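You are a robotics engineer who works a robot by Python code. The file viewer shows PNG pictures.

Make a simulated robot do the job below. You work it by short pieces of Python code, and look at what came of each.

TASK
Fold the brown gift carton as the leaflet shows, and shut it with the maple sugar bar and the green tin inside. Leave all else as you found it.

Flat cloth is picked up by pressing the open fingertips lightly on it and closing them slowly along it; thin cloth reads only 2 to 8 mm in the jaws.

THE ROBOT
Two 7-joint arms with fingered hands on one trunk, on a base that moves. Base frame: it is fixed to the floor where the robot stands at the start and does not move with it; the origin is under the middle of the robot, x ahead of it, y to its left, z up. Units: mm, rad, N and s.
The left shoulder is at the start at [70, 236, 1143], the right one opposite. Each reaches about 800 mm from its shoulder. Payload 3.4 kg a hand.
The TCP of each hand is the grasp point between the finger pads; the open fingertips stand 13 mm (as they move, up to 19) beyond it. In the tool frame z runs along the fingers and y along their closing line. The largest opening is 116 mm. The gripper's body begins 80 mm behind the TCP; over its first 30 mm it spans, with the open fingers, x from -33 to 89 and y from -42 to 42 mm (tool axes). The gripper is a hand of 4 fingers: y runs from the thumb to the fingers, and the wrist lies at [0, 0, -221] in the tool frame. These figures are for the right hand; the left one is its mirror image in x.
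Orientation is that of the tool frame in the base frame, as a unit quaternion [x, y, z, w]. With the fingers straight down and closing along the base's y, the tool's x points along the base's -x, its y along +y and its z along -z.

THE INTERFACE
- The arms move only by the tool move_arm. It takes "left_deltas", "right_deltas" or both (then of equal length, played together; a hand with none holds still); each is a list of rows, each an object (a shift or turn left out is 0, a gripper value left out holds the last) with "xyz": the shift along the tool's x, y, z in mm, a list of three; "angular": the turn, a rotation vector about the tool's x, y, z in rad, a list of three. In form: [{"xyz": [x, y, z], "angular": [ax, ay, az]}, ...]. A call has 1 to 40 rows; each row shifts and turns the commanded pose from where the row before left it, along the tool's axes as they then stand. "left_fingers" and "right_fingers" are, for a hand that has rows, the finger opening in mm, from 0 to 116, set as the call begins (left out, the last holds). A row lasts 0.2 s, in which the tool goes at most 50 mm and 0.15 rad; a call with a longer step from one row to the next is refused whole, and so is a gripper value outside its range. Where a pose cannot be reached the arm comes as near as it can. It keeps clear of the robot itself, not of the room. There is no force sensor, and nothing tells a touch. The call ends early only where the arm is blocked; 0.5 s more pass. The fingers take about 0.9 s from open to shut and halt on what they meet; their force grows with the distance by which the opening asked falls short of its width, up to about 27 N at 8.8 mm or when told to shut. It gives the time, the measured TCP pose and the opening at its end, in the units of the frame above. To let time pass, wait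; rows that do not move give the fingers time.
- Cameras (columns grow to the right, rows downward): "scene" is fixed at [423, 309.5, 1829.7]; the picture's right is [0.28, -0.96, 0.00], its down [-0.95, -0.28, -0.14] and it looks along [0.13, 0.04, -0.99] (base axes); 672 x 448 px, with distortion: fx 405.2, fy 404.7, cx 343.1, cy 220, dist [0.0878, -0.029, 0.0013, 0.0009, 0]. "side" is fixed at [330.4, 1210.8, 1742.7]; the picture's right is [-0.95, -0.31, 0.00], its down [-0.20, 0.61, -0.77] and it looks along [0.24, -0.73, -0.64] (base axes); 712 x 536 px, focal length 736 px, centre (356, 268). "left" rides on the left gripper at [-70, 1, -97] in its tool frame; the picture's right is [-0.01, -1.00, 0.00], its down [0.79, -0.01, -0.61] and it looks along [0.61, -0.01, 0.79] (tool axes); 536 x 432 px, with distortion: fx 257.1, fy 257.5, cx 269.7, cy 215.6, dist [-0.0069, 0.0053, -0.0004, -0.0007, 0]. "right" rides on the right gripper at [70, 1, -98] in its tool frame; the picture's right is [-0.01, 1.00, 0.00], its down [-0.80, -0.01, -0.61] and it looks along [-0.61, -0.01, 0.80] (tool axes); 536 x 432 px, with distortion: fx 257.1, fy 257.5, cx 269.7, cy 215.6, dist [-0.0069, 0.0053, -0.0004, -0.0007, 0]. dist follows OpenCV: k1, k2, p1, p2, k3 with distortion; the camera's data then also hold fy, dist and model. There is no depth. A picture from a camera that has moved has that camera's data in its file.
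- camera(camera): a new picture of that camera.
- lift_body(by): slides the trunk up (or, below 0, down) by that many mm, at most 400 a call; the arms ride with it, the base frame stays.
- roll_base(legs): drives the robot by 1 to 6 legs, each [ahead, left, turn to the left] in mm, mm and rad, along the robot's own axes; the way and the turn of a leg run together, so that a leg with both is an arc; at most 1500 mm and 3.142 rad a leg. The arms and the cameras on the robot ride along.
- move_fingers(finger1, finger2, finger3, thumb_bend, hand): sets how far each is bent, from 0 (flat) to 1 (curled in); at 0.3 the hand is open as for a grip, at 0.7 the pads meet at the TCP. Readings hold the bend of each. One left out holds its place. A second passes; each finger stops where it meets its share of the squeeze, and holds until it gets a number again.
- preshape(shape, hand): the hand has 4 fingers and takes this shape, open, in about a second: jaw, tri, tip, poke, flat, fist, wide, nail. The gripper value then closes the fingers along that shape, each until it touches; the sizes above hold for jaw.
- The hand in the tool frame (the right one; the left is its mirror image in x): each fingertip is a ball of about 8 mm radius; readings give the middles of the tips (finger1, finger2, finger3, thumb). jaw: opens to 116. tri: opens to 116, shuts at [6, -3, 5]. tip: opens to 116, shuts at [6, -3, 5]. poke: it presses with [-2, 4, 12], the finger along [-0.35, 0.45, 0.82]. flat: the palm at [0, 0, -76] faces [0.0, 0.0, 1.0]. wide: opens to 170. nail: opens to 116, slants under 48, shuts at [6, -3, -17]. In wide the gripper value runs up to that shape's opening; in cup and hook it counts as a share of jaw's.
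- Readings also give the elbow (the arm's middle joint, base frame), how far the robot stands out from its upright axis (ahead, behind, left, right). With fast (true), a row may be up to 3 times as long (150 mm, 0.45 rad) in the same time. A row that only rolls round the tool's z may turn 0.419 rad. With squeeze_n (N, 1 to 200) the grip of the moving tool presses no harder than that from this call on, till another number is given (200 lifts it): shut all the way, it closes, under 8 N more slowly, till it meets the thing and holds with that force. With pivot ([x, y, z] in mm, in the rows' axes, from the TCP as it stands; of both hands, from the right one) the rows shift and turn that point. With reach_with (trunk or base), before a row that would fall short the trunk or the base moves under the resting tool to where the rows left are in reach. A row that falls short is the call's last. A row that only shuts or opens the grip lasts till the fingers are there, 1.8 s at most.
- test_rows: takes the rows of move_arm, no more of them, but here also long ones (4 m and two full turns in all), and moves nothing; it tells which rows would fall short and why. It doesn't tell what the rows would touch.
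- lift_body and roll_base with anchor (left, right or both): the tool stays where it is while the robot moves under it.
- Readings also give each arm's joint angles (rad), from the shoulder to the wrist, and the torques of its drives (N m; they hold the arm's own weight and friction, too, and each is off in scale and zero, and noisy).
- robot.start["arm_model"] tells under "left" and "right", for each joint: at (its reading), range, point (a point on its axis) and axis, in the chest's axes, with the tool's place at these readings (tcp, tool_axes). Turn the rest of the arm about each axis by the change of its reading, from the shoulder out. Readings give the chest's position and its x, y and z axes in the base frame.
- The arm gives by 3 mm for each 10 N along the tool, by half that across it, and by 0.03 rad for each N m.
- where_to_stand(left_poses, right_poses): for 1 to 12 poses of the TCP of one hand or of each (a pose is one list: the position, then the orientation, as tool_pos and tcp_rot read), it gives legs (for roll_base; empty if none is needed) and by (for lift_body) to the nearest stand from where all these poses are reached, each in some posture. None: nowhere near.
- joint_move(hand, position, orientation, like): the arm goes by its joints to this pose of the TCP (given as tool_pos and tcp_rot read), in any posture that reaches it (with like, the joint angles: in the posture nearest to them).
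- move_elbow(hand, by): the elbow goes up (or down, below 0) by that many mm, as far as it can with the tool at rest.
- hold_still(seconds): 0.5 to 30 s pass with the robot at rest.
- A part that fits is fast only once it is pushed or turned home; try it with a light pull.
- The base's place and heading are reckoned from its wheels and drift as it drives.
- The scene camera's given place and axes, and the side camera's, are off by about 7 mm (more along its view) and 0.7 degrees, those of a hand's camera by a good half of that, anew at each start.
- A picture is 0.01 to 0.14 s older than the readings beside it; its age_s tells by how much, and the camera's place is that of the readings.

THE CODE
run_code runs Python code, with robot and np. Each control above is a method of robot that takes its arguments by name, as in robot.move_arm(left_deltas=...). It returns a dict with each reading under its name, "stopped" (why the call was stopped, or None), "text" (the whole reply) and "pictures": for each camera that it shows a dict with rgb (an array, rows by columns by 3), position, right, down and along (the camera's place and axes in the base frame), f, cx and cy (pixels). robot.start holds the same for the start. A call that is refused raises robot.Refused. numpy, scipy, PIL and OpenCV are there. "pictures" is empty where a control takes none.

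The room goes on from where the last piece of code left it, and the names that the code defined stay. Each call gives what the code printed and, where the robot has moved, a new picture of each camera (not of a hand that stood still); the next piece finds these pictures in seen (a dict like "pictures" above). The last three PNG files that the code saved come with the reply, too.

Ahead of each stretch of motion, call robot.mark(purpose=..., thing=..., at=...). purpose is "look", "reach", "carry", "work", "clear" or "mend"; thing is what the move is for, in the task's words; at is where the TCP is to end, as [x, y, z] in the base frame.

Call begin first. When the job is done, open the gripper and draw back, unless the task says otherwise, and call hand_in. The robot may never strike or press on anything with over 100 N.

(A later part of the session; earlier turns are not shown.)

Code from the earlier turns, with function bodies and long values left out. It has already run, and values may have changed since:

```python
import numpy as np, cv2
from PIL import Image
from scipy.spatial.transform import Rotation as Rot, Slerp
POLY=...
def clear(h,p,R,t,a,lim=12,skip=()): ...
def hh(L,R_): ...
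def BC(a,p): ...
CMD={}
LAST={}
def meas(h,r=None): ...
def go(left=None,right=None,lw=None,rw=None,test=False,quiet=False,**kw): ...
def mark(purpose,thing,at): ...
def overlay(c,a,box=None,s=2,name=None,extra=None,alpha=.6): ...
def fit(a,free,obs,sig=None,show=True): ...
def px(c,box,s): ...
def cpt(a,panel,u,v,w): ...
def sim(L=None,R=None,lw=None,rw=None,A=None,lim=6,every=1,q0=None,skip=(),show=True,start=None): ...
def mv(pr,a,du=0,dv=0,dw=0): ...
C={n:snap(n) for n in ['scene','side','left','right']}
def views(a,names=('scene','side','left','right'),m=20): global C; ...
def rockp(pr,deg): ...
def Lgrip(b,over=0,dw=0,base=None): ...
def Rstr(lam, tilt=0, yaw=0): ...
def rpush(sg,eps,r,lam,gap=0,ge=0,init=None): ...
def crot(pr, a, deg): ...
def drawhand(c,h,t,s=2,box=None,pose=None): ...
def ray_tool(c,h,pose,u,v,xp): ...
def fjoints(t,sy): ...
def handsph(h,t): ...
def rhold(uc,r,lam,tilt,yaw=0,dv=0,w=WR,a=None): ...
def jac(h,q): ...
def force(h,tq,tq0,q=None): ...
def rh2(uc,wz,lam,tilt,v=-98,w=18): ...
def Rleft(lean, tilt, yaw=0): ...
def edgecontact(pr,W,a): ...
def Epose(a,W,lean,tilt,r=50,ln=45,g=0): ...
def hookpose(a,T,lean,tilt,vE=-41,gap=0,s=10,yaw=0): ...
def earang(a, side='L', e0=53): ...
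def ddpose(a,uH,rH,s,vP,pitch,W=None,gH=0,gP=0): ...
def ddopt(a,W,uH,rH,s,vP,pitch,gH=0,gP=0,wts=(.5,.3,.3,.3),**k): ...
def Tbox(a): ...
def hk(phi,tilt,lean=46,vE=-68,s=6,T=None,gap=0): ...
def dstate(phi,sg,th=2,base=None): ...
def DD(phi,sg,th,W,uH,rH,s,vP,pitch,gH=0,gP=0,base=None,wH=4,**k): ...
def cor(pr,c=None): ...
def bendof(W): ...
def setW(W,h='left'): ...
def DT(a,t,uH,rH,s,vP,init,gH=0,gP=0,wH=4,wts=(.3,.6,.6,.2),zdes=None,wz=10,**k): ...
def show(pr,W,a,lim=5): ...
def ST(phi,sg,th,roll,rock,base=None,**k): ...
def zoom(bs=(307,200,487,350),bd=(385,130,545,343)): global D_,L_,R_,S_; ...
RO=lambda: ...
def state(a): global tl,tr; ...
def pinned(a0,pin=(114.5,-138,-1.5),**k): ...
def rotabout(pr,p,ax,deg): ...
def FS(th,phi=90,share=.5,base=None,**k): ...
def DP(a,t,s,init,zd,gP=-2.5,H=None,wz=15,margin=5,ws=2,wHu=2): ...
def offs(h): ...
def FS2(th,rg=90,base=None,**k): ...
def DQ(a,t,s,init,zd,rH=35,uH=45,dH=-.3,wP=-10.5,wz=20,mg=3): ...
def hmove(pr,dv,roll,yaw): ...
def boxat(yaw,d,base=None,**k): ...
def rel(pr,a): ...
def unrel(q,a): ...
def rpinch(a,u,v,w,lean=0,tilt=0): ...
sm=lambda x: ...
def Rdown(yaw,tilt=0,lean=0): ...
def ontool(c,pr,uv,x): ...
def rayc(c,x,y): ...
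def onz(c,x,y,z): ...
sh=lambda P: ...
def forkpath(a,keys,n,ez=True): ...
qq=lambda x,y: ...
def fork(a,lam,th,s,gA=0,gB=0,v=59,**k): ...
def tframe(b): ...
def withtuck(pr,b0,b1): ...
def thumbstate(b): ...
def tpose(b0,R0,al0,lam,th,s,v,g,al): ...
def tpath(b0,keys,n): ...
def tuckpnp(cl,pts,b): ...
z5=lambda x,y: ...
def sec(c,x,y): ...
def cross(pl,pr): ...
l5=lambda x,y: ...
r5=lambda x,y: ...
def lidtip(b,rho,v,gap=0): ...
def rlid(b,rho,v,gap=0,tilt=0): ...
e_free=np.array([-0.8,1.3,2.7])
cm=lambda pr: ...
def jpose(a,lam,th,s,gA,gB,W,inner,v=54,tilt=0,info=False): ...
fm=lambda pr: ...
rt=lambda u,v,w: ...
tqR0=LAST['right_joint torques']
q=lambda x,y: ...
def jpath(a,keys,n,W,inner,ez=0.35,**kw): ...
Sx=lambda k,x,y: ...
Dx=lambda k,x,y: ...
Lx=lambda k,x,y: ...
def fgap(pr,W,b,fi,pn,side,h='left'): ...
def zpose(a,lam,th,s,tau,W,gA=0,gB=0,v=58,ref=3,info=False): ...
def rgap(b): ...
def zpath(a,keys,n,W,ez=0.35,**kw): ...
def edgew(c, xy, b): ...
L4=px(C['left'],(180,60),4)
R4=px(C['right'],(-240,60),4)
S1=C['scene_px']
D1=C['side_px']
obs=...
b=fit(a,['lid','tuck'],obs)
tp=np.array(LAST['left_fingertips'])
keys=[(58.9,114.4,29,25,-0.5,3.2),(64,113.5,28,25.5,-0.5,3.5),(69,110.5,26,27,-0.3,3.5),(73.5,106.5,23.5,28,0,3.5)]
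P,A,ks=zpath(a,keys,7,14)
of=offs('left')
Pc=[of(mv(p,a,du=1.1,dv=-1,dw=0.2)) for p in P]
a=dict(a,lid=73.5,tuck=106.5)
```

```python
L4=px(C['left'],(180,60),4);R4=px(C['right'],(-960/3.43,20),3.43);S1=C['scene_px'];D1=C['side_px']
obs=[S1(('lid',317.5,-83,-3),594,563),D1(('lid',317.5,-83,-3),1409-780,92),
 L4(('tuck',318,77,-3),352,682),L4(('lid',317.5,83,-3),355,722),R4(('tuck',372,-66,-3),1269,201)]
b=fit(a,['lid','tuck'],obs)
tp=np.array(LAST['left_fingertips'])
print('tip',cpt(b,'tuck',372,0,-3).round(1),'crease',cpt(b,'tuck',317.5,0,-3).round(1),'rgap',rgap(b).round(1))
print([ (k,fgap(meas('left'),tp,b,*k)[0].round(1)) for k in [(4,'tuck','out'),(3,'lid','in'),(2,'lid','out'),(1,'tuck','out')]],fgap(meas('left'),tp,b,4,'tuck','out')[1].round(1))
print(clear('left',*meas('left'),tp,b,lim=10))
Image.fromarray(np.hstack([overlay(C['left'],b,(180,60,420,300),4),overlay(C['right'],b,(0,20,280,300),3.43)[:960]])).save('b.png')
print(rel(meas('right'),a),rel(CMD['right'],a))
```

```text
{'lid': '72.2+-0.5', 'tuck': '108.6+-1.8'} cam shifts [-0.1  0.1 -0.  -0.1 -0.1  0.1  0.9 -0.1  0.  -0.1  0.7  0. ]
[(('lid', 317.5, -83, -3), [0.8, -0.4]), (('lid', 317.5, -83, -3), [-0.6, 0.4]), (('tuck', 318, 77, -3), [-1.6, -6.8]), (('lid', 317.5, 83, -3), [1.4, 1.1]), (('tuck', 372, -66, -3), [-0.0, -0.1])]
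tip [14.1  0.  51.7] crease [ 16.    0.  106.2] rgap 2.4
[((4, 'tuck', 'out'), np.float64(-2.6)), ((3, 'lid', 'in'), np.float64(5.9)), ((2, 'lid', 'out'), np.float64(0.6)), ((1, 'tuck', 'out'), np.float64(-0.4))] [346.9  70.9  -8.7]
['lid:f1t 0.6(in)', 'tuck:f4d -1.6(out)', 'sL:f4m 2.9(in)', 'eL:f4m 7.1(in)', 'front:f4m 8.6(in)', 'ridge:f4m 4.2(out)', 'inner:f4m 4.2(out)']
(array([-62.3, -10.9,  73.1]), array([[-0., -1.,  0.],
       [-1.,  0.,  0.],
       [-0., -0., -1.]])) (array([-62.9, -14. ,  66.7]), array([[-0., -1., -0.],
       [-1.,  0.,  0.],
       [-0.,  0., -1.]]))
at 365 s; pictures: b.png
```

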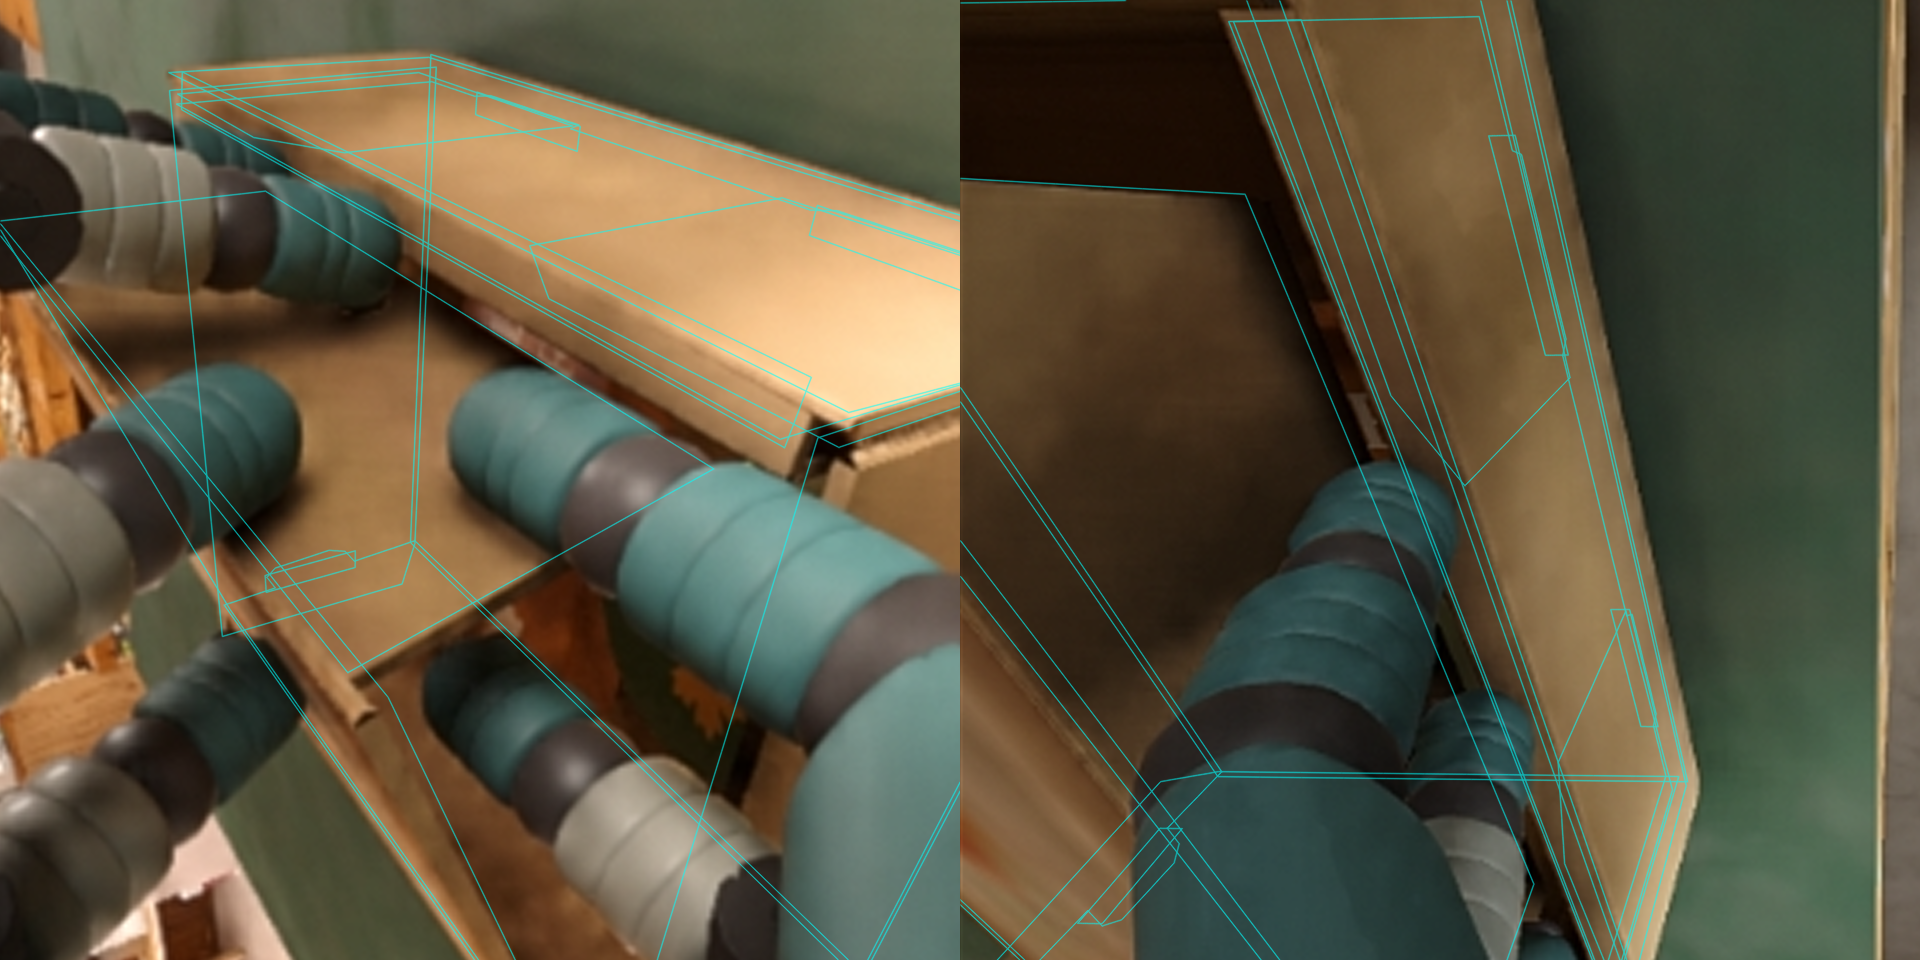

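```python
a=dict(b);b1=dict(a,lid=73.6,tuck=100)
cR=CMD['right'];fre=lambda pr:(pr[0]-np.array(e_free),pr[1])
tgt=fre(rlid(b1,109,-20,gap=1.0));print(rel(tgt,a)[0],np.degrees(Rot.from_matrix(tgt[1].T@cR[1]).as_rotvec()).round(1))
apex=mv(fre(rlid(b1,122,-19,gap=9)),a,du=-5)
Rk=[mv(cR,a,dw=1.5),mv(cR,a,dw=4,du=-0.5),mv(cR,a,dw=8,du=-3.5),mv(cR,a,dw=17,du=-7),mv(cR,a,dw=31,du=-6.5,dv=-2),mv(cR,a,dw=45,du=-2,dv=-4)]
Rk+=[apex,fre(rlid(b1,113,-20,gap=7.5)),fre(rlid(b1,110,-20,gap=3.5)),tgt]
cL=CMD['left'];Lk=[mv(cL,a,du=-4),mv(cL,a,du=-7.5,dw=0.3),mv(cL,a,du=-8.5,dw=0.5)]
Rk=[cR]+Rk
for p in Rk:
    pm=(p[0]+np.array(e_free),p[1]);print(BC(a,pm[0]+pm[1]@np.array([0,-66,5])).round(1),clear('right',*pm,116,b1,lim=8))
eL=meas('left')[0]-cL[0];pl_=(Lk[-1][0]+eL,Lk[-1][1])
print([ (k,fgap(pl_,14,b1,*k)[0].round(1)) for k in [(4,'tuck','out'),(3,'lid','in'),(2,'lid','out'),(1,'tuck','out')]],clear('left',*pl_,14,b1,lim=8))
print([hh((*pl_,14),(*p,116)) for p in Rk[::2]])
go(left=Lk,right=Rk,test=True)
```

```text
[-30.4 -21.3 110.5] [-0.2 -0.1  0.1]
[  2.3 -12.8  64.1] ['tuck:f3t -0.7(out)', 'front:f4t -3.0(in)', 'ridge:f4t -7.6(out)', 'inner:f3t -7.2(in)', 'eR:f4t -0.5(in)']
[  2.3 -12.8  65.6] ['tuck:f3t -0.4(out)', 'front:f4t -2.3(in)', 'ridge:f4t -6.1(out)', 'inner:f4t -6.0(in)', 'eR:f4t 0.8(in)']
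[  1.8 -12.8  68.1] ['tuck:f3t 0.5(out)', 'front:f4t -1.0(in)', 'ridge:f4t -3.6(out)', 'inner:f4t -3.5(in)', 'eR:f4t 2.9(in)']
[ -1.2 -12.8  72.1] ['tuck:f3t 4.1(out)', 'front:f4t 1.3(in)', 'ridge:f4t 0.8(out)', 'inner:f4t 1.4(in)', 'eR:f4t 6.4(out)']
[ -4.7 -12.8  81.1] []
[ -4.2 -14.8  95.1] []
[  0.3 -16.8 109.1] []
[ 20.1 -19.  120. ] []
[ 33.1 -20.  115.6] []
[ 34.6 -20.  110.8] ['lid:f3t 4.5(out)']
[ 34.8 -20.  108.2] ['lid:f3t 2.0(out)']
[((4, 'tuck', 'out'), np.float64(3.0)), ((3, 'lid', 'in'), np.float64(5.9)), ((2, 'lid', 'out'), np.float64(0.1)), ((1, 'tuck', 'out'), np.float64(7.8))] ['lid:f2t 1.1(out)', 'tuck:f4d 4.0(out)', 'sL:f4m 3.8(in)', 'eL:f4m 5.5(out)', 'front:f4m 5.0(in)', 'ridge:f4m 4.3(out)', 'inner:f4m 4.5(in)']
[(23.5, 'f1t', 'f3p'), (23.8, 'f1t', 'f3m'), (24.8, 'f1t', 'f3m'), (28.4, 'f1t', 'f3d'), (32.4, 'f2t', 'f3t'), (31.9, 'f2t', 'f3d')]
11 rows: every row is in reach
left fingertips at the last pose, as now bent (base frame): [[482.0, 242.0, 966.0], [520.0, 241.0, 966.0], [521.0, 255.0, 940.0], [484.0, 257.0, 938.0]]
right fingertips at the last pose, as now bent (base frame): [[384.0, 161.0, 969.0], [385.0, 199.0, 970.0], [517.0, 195.0, 970.0], [516.0, 157.0, 969.0]]
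at 365 s; pictures: scene, side
```

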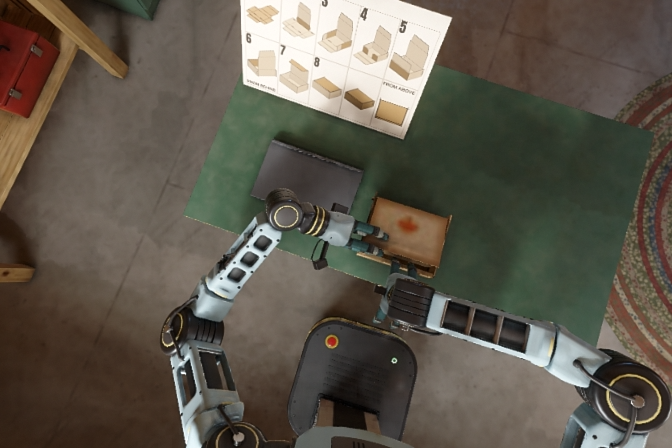

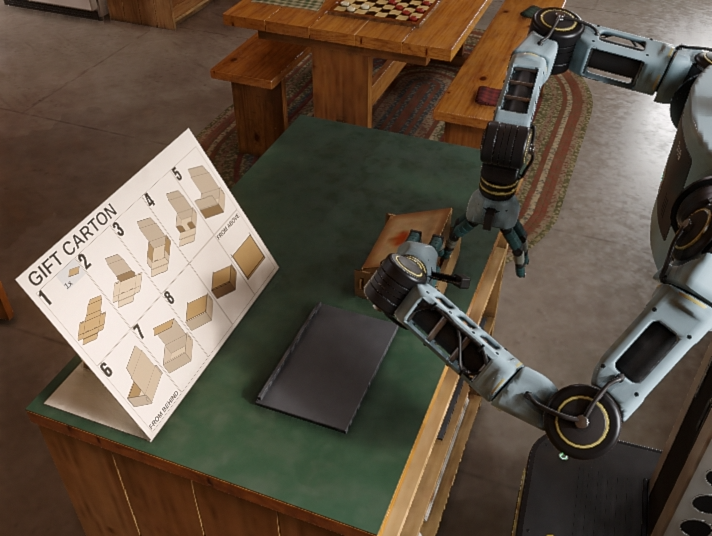

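```python
def rtip(u,v,w): 
    pr=rlid(b1,109,v,gap=1.0);t=BC(a,pr[0]+pr[1]@np.array([0,-66,5]));return fre(mv(pr,a,du=u-t[0],dw=w-t[2]))
Rk=[cR,mv(cR,a,dw=2),mv(cR,a,dw=6,du=-1),mv(cR,a,dw=12,du=-4.5),rtip(-5,-13,90),rtip(-3,-15,108),rtip(6,-17,121),rtip(22,-19,123),rtip(32,-20,116),rtip(34.6,-20,110.5),tgt]
mark('reach','lid of the gift carton',tgt[0])
r=go(left=Lk,right=Rk)
a=dict(b1);views(a)
print(rel(meas('right'),a)[0],rel(meas('left'),a)[0])
Image.fromarray(np.hstack([overlay(C['left'],None,(180,60,420,300),4),overlay(C['right'],None,(0,20,380,400),2.53)[:960]])).save('b.png')
```

```text
t 368.6 stopped None
left [501.7 252.7 956. ] err (array([-2.42,  0.06, -0.48]), array([-0.07,  0.08, -0.19])) w 14.0 q [0.461, 0.742, -0.433, 1.759, 1.833, -1.332, -1.114] tq [10.03, 3.58, 4.72, 4.77, 0.66, 0.08, 0.06] 
   tips [[-18.6, 15.2, 5.1], [19.8, 15.1, 4.6], [19.0, -15.2, 4.9], [-19.4, -15.0, 3.8]] bend [0.65, 0.65, 0.65, 0.65] elbow [226.6, 560.6, 996.4]
right [450.3 178.1 975. ] err (array([-1.13,  0.5 ,  3.04]), array([ 0.08, -0.08, -0.23])) w 115.4 q [1.756, 0.223, -1.684, 1.681, -1.4, 1.478, 1.471] tq [13.63, 0.95, 8.18, -0.38, -0.04, 0.11, 0.06] 
   tips [[18.9, 66.4, 4.9], [-19.0, 65.5, 4.1], [-18.7, -66.5, 3.8], [17.6, -66.4, 3.8]] bend [0.3, 0.3, 0.3, 0.3] elbow [380.5, -119.6, 1216.9]
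scene (336, 170, 470, 296) 5.821
side (333, 190, 480, 335) 5.306
[-31.6 -20.8 113.5] [17.8 55.2 94.5]
at 369 s; pictures: scene, right, left, side, a.png, b.png
```

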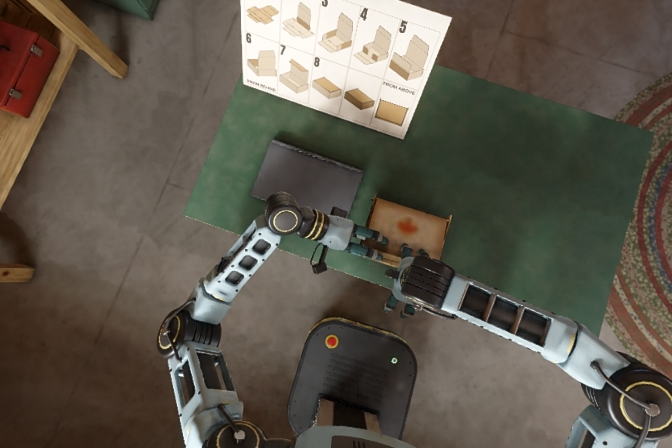

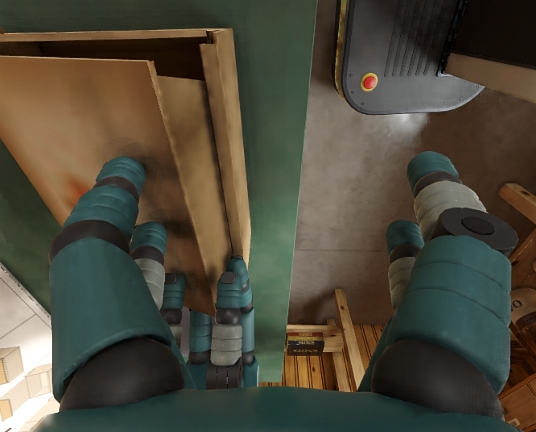

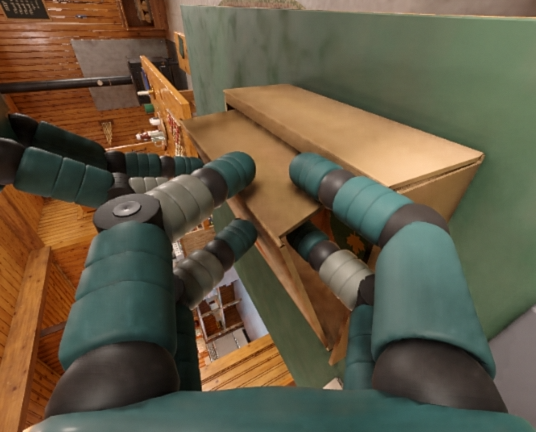

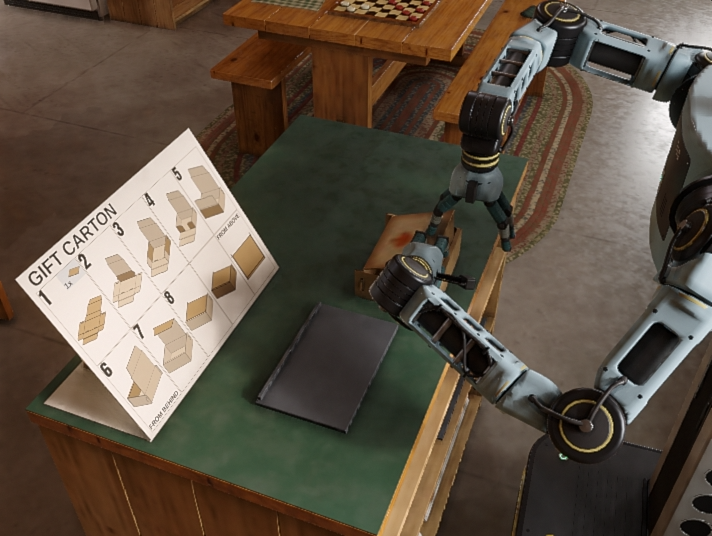

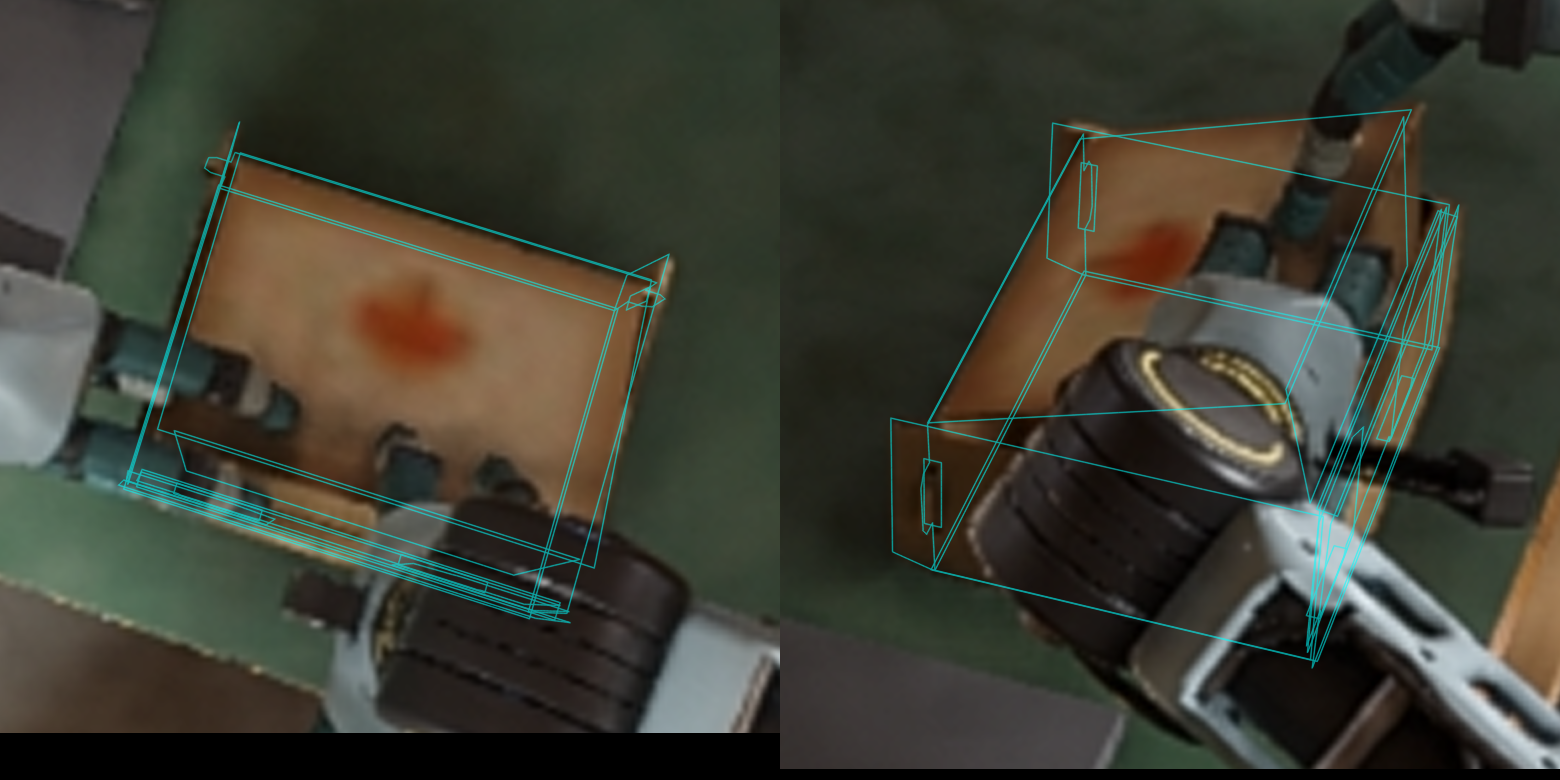

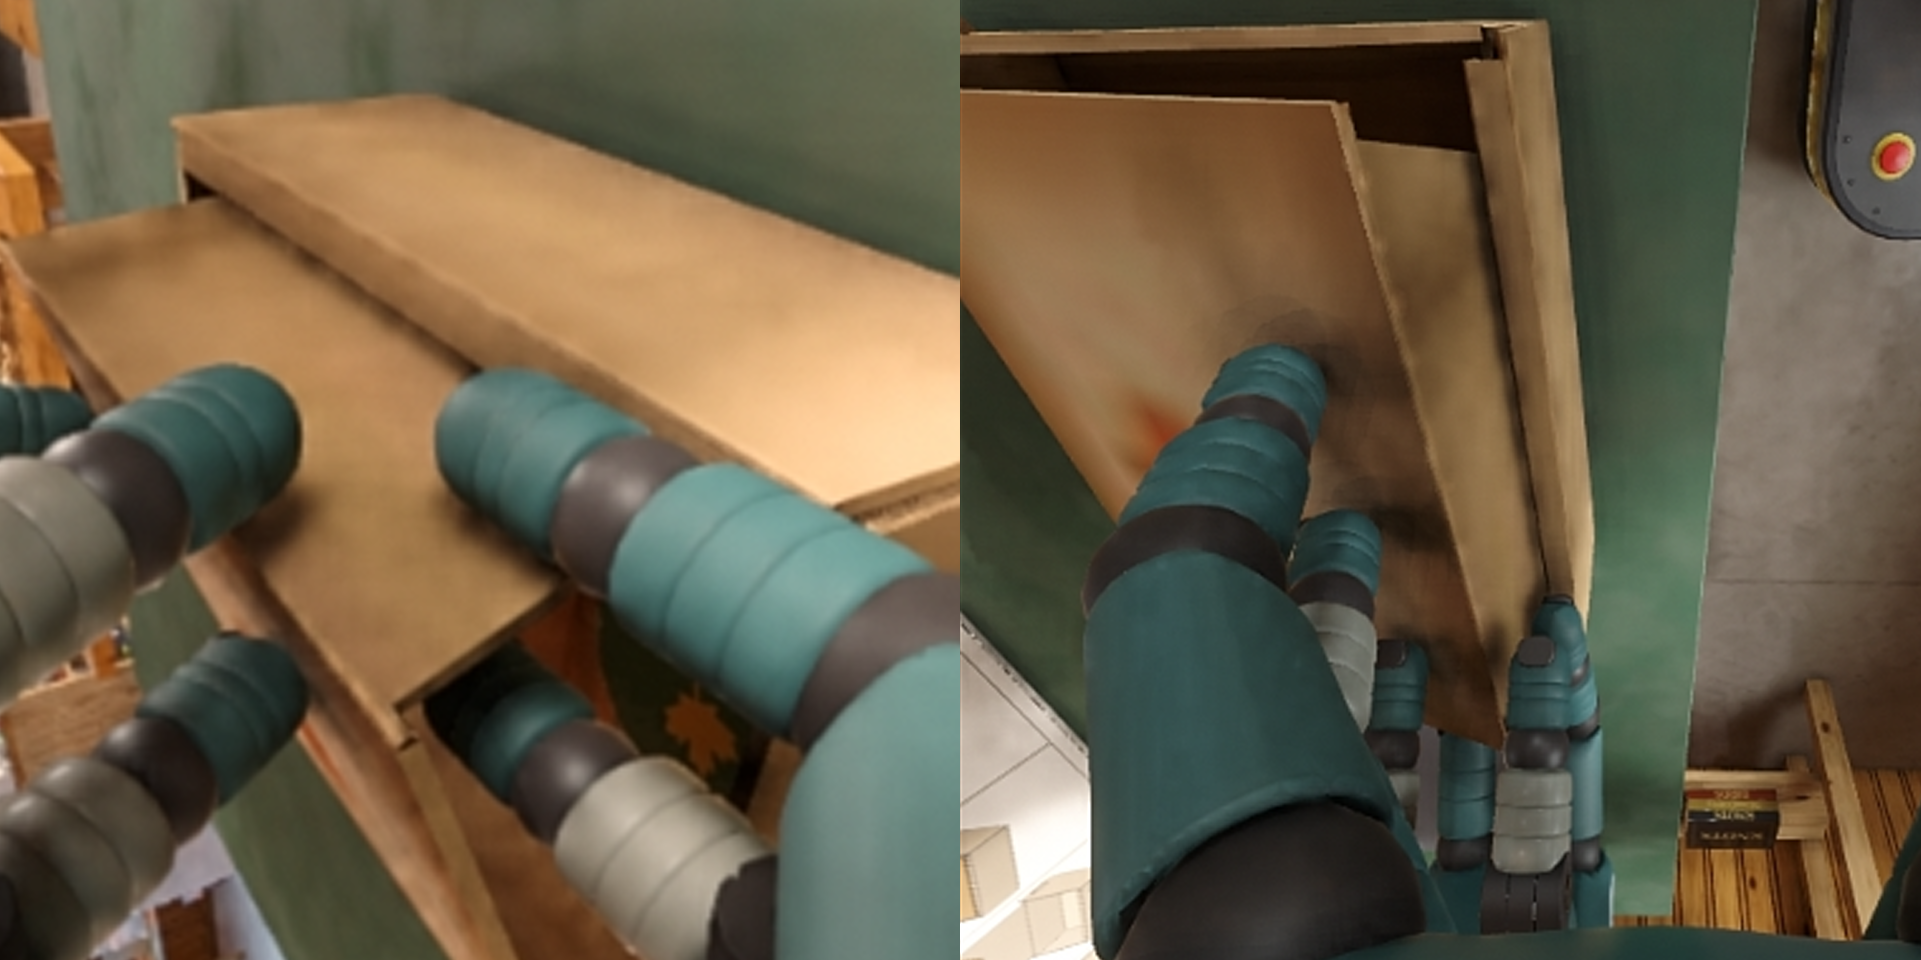

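```python
L4=px(C['left'],(180,60),4);R4=px(C['right'],(-960/2.53,20),2.53);S1=C['scene_px'];D1=C['side_px']
obs=[D1(('lid',317.5,-83,-3),1422-780,102),L4(('tuck',318,77,-3),398,707),L4(('lid',317.5,83,-3),398,748),R4(('lid',317.5,-83,-3),1334,101),R4(('tuck',318,-77,-3),1357,139),
 R4(('front',-65,-87,-3),1546,21),R4(('ridge',-72,-82,-3),1465,59),L4(('front',-65,-87,-3),173,120),L4(('front',-65,87,-3),832,503)]
b=fit(a,['lid','x','y','yaw'],obs)
tp=np.array(LAST['left_fingertips'])
print('tip',cpt(b,'tuck',372,0,-3).round(1),'crease',cpt(b,'tuck',317.5,0,-3).round(1))
print([ (k,fgap(meas('left'),tp,b,*k)[0].round(1)) for k in [(4,'tuck','out'),(3,'lid','in'),(2,'lid','out'),(1,'tuck','out')]])
print(clear('left',*meas('left'),tp,b,lim=10),clear('right',*meas('right'),116,b,lim=10))
Image.fromarray(np.hstack([overlay(C['left'],b,(180,60,420,300),4),overlay(C['right'],b,(0,20,380,400),2.53)[:960]])).save('b.png')
print(POLY['front'],POLY['ridge'])
```

```text
{'lid': '74.5+-0.3', 'x': '478.3+-1.5', 'y': '196.9+-1.2', 'yaw': '-1.0+-0.3'} cam shifts [-0.1 -0.1  0.2  5.2  2.5  0.1 -0.6 -0.3  0.5]
[(('lid', 317.5, -83, -3), [-0.5, 0.8]), (('tuck', 318, 77, -3), [-0.5, -0.0]), (('lid', 317.5, 83, -3), [3.8, 6.8]), (('lid', 317.5, -83, -3), [-3.5, -3.2]), (('tuck', 318, -77, -3), [2.3, -0.4]), (('front', -65, -87, -3), [-8.4, 6.0]), (('ridge', -72, -82, -3), [6.1, 4.9]), (('front', -65, -87, -3), [1.1, -0.3]), (('front', -65, 87, -3), [-0.8, -6.7])]
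tip [ 6.6  0.  47.7] crease [ 14.4   0.  101.6]
[((4, 'tuck', 'out'), np.float64(-0.7)), ((3, 'lid', 'in'), np.float64(4.0)), ((2, 'lid', 'out'), np.float64(2.7)), ((1, 'tuck', 'out'), np.float64(3.5))]
['lid:f2t 3.7(out)', 'tuck:f4d 0.3(out)', 'sL:f4m 2.5(in)', 'eL:f4m 4.7(in)', 'front:f4m 5.0(in)', 'ridge:f4m 2.8(out)', 'inner:f4m 2.8(in)'] ['lid:f4t 5.1(out)']
[(-2, 88.5), (-65, 88.5), (-65, -88.5), (-2, -88.5)] [(-65, 83), (-72, 83), (-72, -83), (-65, -83)]
at 369 s; pictures: b.png
```

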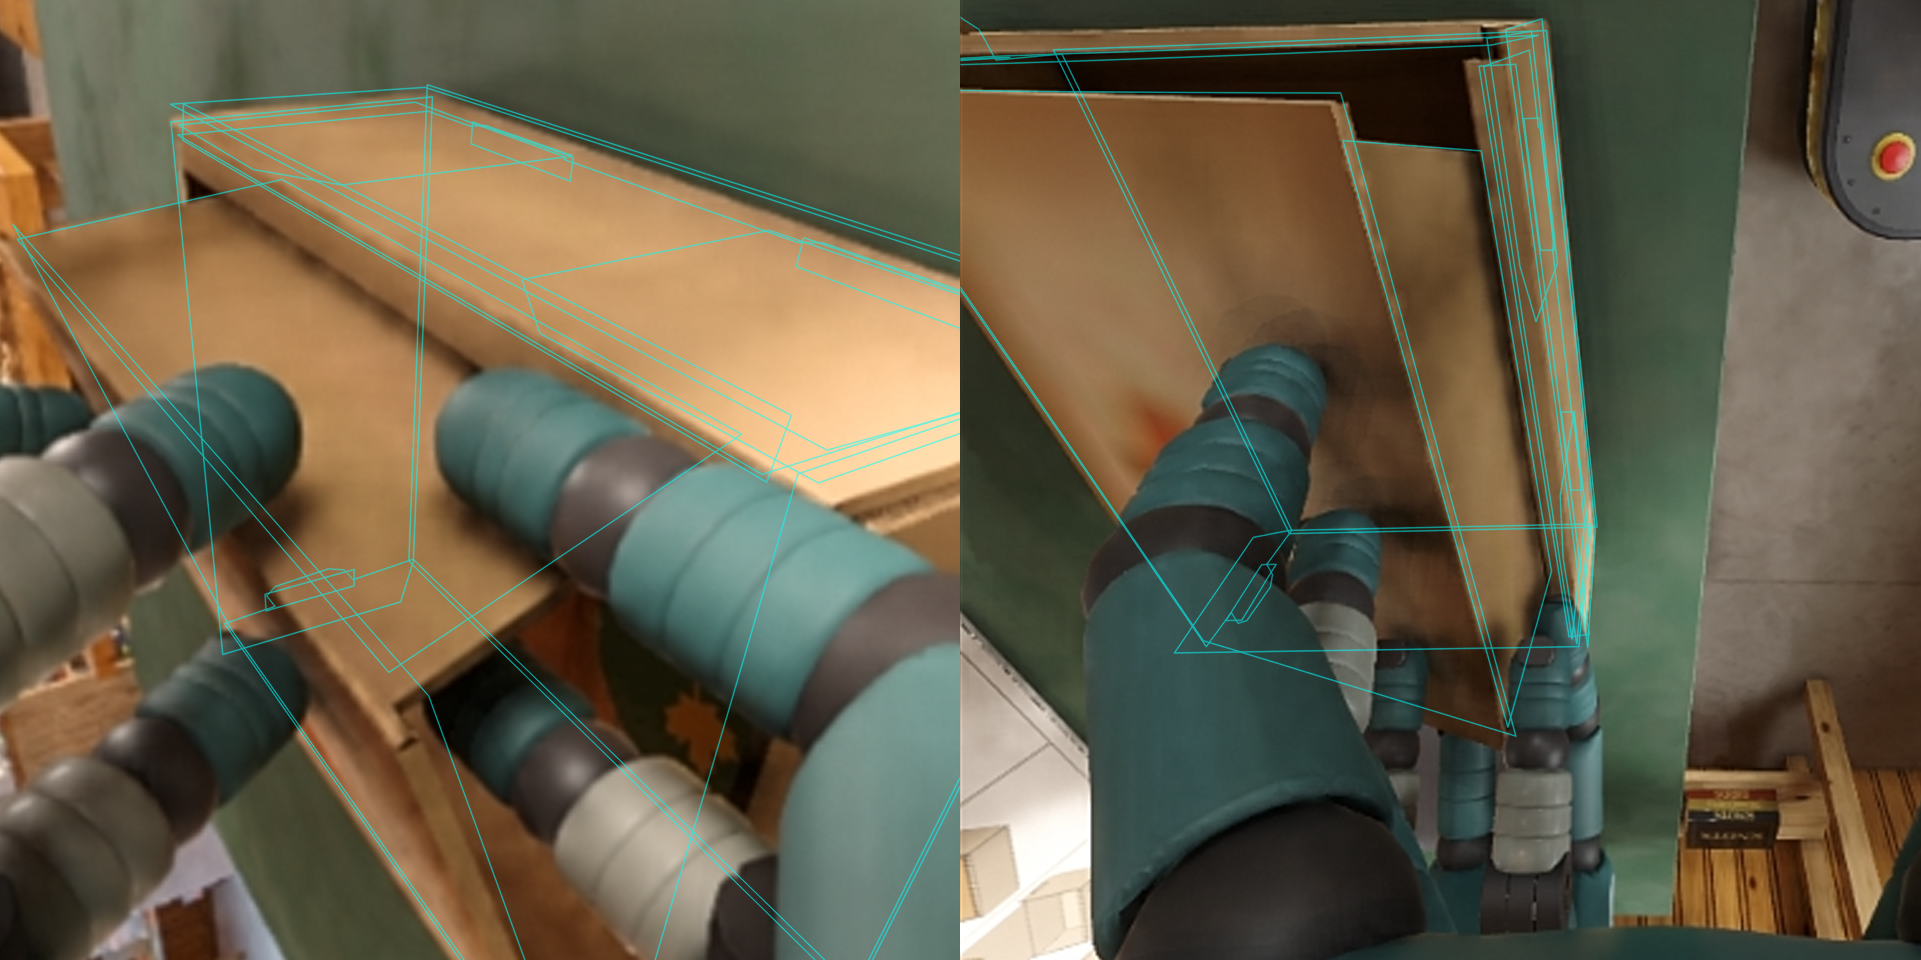

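```python
a=dict(a,x=480.3,y=197.6,yaw=-1.2,lid=74,tuck=100)
cL=CMD['left'];eL=meas('left')[0]-cL[0];eR=meas('right')[0]-CMD['right'][0];fre=lambda pr:(pr[0]-eR,pr[1])
Lk=[mv(cL,a,du=du,dv=dv,dw=dw) for du,dv,dw in [(-1.5,4,0.8),(-2.5,15,1.6),(-3,31,2),(-3,49,2.5),(-4,66,6),(-6,81,13),(-8,92,21),(-9,98,27),(-10,100,30)]]
lams=[74,74,74,74,75,77.5,81,84.5,87.5,90,91.8,92.8,93.2]
gaps=[2.5,1.5,1,0.6,0,0,0,0,0,0,0,0,0]
Rk=[fre(rlid(dict(a,lid=l),109,-20,gap=g)) for l,g in zip(lams,gaps)]
A=[dict(a,lid=l,tuck=100-(l-74)*0.55) for l in lams]
for i,p in enumerate(Lk): print(clear('left',p[0]+eL,p[1],14,A[i],lim=8))
print([rel(p,a)[0].round(1).tolist() for p in [CMD['right']]+Rk])
print(clear('right',Rk[-1][0]+eR,Rk[-1][1],116,A[-1],lim=12))
go(left=Lk,right=Rk,test=True)
```

```text
['lid:f2t 1.9(out)', 'tuck:f4d 3.8(out)', 'sL:f4m 3.9(out)', 'eL:f4m 5.6(out)', 'front:f4m 5.1(in)', 'ridge:f4m 4.3(out)', 'inner:f4m 4.4(in)']
['lid:f2t 2.4(out)', 'tuck:f4t 5.4(out)', 'sL:f4m 4.9(out)', 'eL:f4m 6.9(out)', 'front:f4m 5.9(in)', 'ridge:f4m 6.8(out)', 'inner:f4m 7.0(in)']
['lid:f2t 2.6(out)']
['lid:f2t 6.7(out)']
[]
[]
[]
[]
[]
[[-28.4, -20.6, 110.5], [-29.9, -20.5, 110.8], [-30.3, -20.5, 109.9], [-30.4, -20.5, 109.4], [-30.5, -20.5, 109.0], [-31.5, -20.5, 106.7], [-33.3, -20.5, 102.3], [-35.4, -20.5, 96.0], [-37.2, -20.5, 89.5], [-38.4, -20.5, 83.9], [-39.2, -20.5, 79.2], [-39.6, -20.5, 75.8], [-39.8, -20.5, 73.9], [-39.8, -20.5, 73.1]]
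['lid:f3t 1.0(out)', 'tuck:f3t 9.0(in)']
13 rows: every row is in reach
left fingertips at the last pose, as now bent (base frame): [[474.0, 342.0, 996.0], [512.0, 341.0, 996.0], [513.0, 355.0, 970.0], [475.0, 357.0, 970.0]]
right fingertips at the last pose, as now bent (base frame): [[373.0, 161.0, 932.0], [373.0, 199.0, 933.0], [505.0, 196.0, 933.0], [505.0, 159.0, 933.0]]
at 369 s; pictures: scene, side
```

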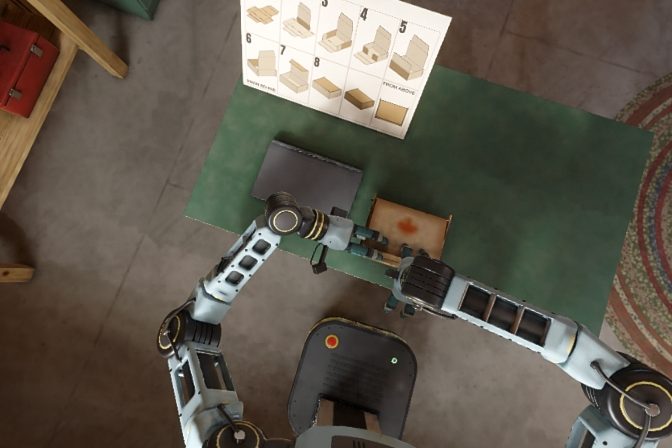

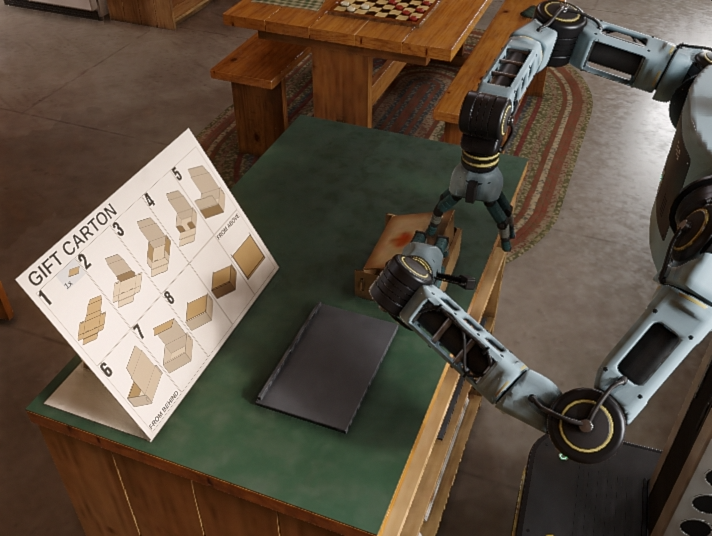

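```python
tqR1=list(LAST['right_joint torques'])
mark('work','lid of the gift carton',Rk[-1][0])
r=go(left=Lk,right=Rk)
print(force('right',LAST['right_joint torques'],tqR1),rel(meas('right'),a)[0])
a=dict(a,lid=93,tuck=90);views(a)
Image.fromarray(np.hstack([overlay(C['left'],None,(130,40,400,280),4),overlay(C['right'],None,(0,0,380,380),2.53)[:960]])).save('b.png')
```

```text
t 371.8 stopped None
left [493.3 352.3 984.8] err (array([-2.91, -0.52, -1.68]), array([-0.07,  0.08, -0.19])) w 13.9 q [0.391, 0.916, -0.234, 1.696, 2.023, -1.503, -1.227] tq [9.93, 6.47, 5.46, 3.86, 0.77, 0.02, 0.05] 
   tips [[-18.6, 15.2, 5.1], [19.8, 15.1, 4.6], [19.0, -15.2, 4.9], [-19.4, -15.0, 3.8]] bend [0.65, 0.65, 0.65, 0.65] elbow [200.3, 597.9, 1024.8]
right [439.8 179.4 937.2] err (array([-0.23,  1.44,  2.58]), array([-0.08,  0.08, -0.18])) w 115.5 q [1.703, 0.222, -1.737, 1.726, -1.466, 1.414, 1.51] tq [12.48, 0.42, 7.46, 0.27, 0.01, -0.09, 0.04] 
   tips [[18.9, 66.4, 4.9], [-19.0, 65.5, 4.1], [-18.8, -66.3, 5.1], [17.8, -65.4, 4.6]] bend [0.3, 0.3, 0.3, 0.3] elbow [382.8, -119.3, 1205.7]
(array([-0.9,  0.9, -3.2]), array([  17., -145.,   22.]), array([-0. ,  0.1,  0.1,  0.2, -0. , -0. ,  0. ])) [-40.1 -19.   75.7]
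scene (336, 171, 470, 297) 5.821
side (335, 193, 481, 335) 5.342
at 372 s; pictures: scene, right, left, side, a.png
```

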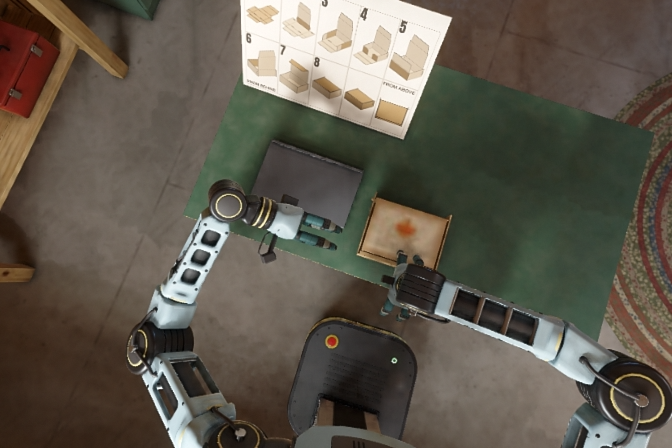

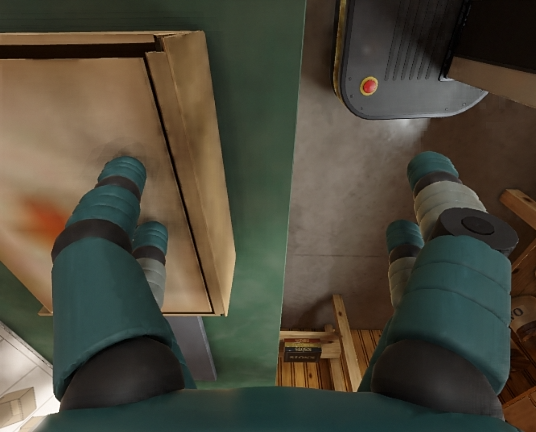

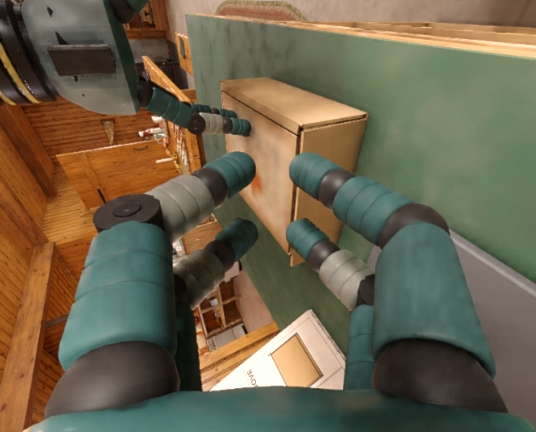

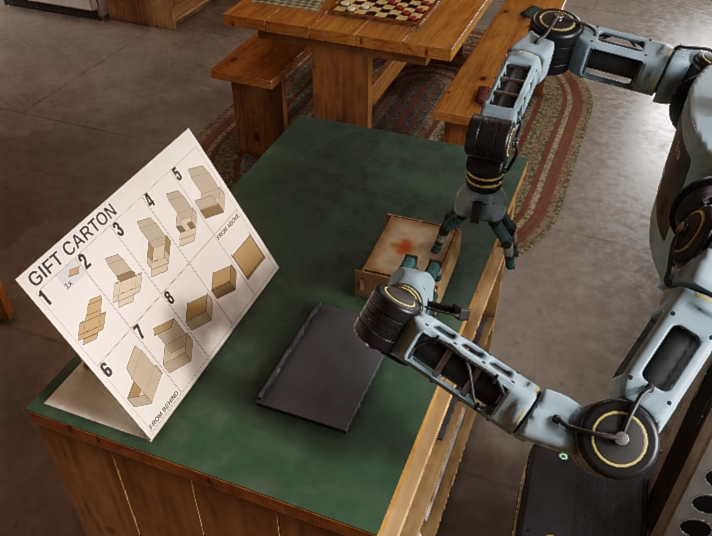

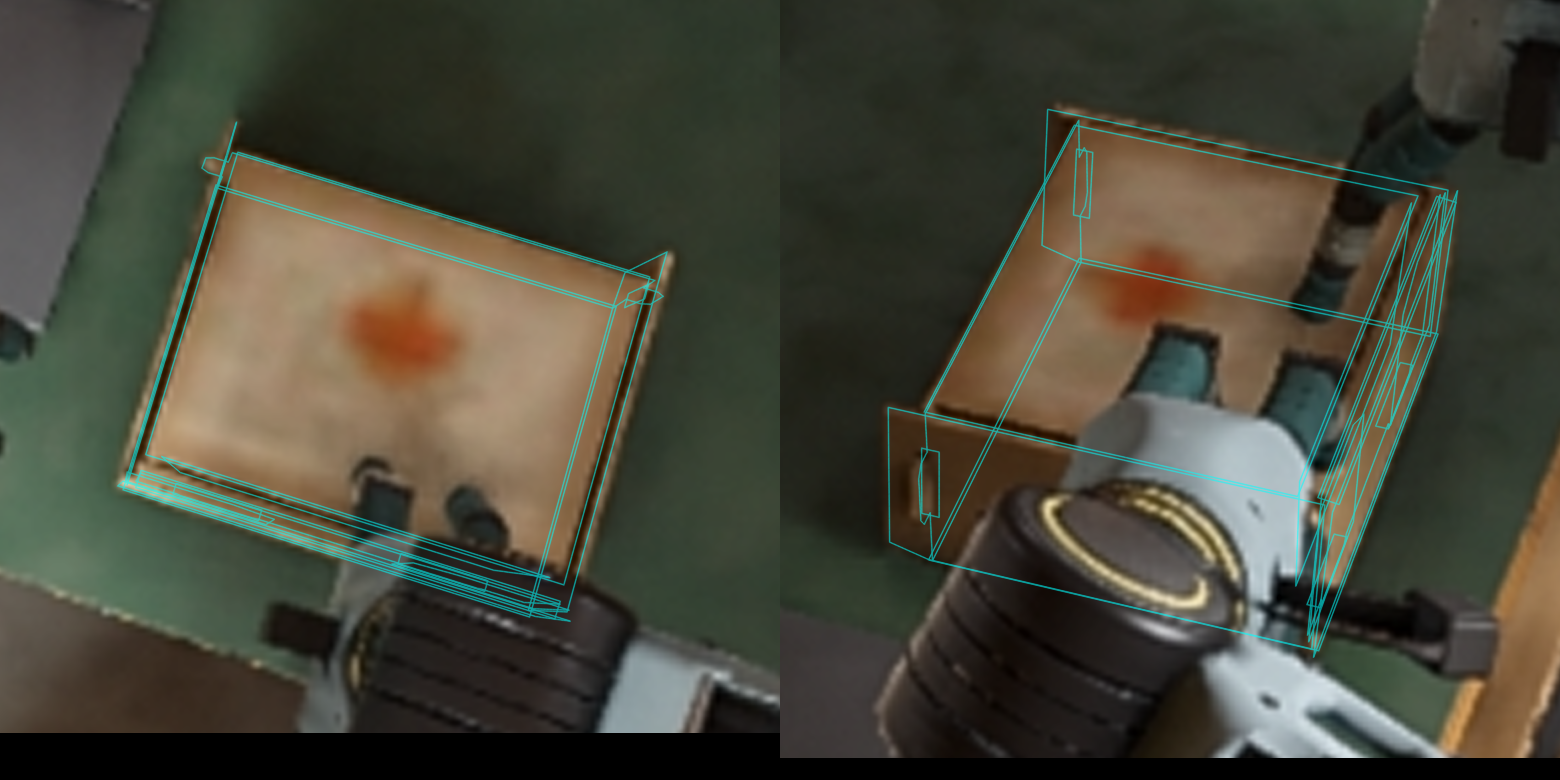

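```python
Image.fromarray(np.hstack([overlay(C['left'],None,(200,60,390,280),5)[:1000],overlay(C['right'],None,(0,0,260,340),3)[:1000]])).save('c.png')
Image.fromarray(overlay(C['left'],a,(200,60,390,280),5)).save('d.png')
```

```text
at 372 s; pictures: c.png, d.png
```

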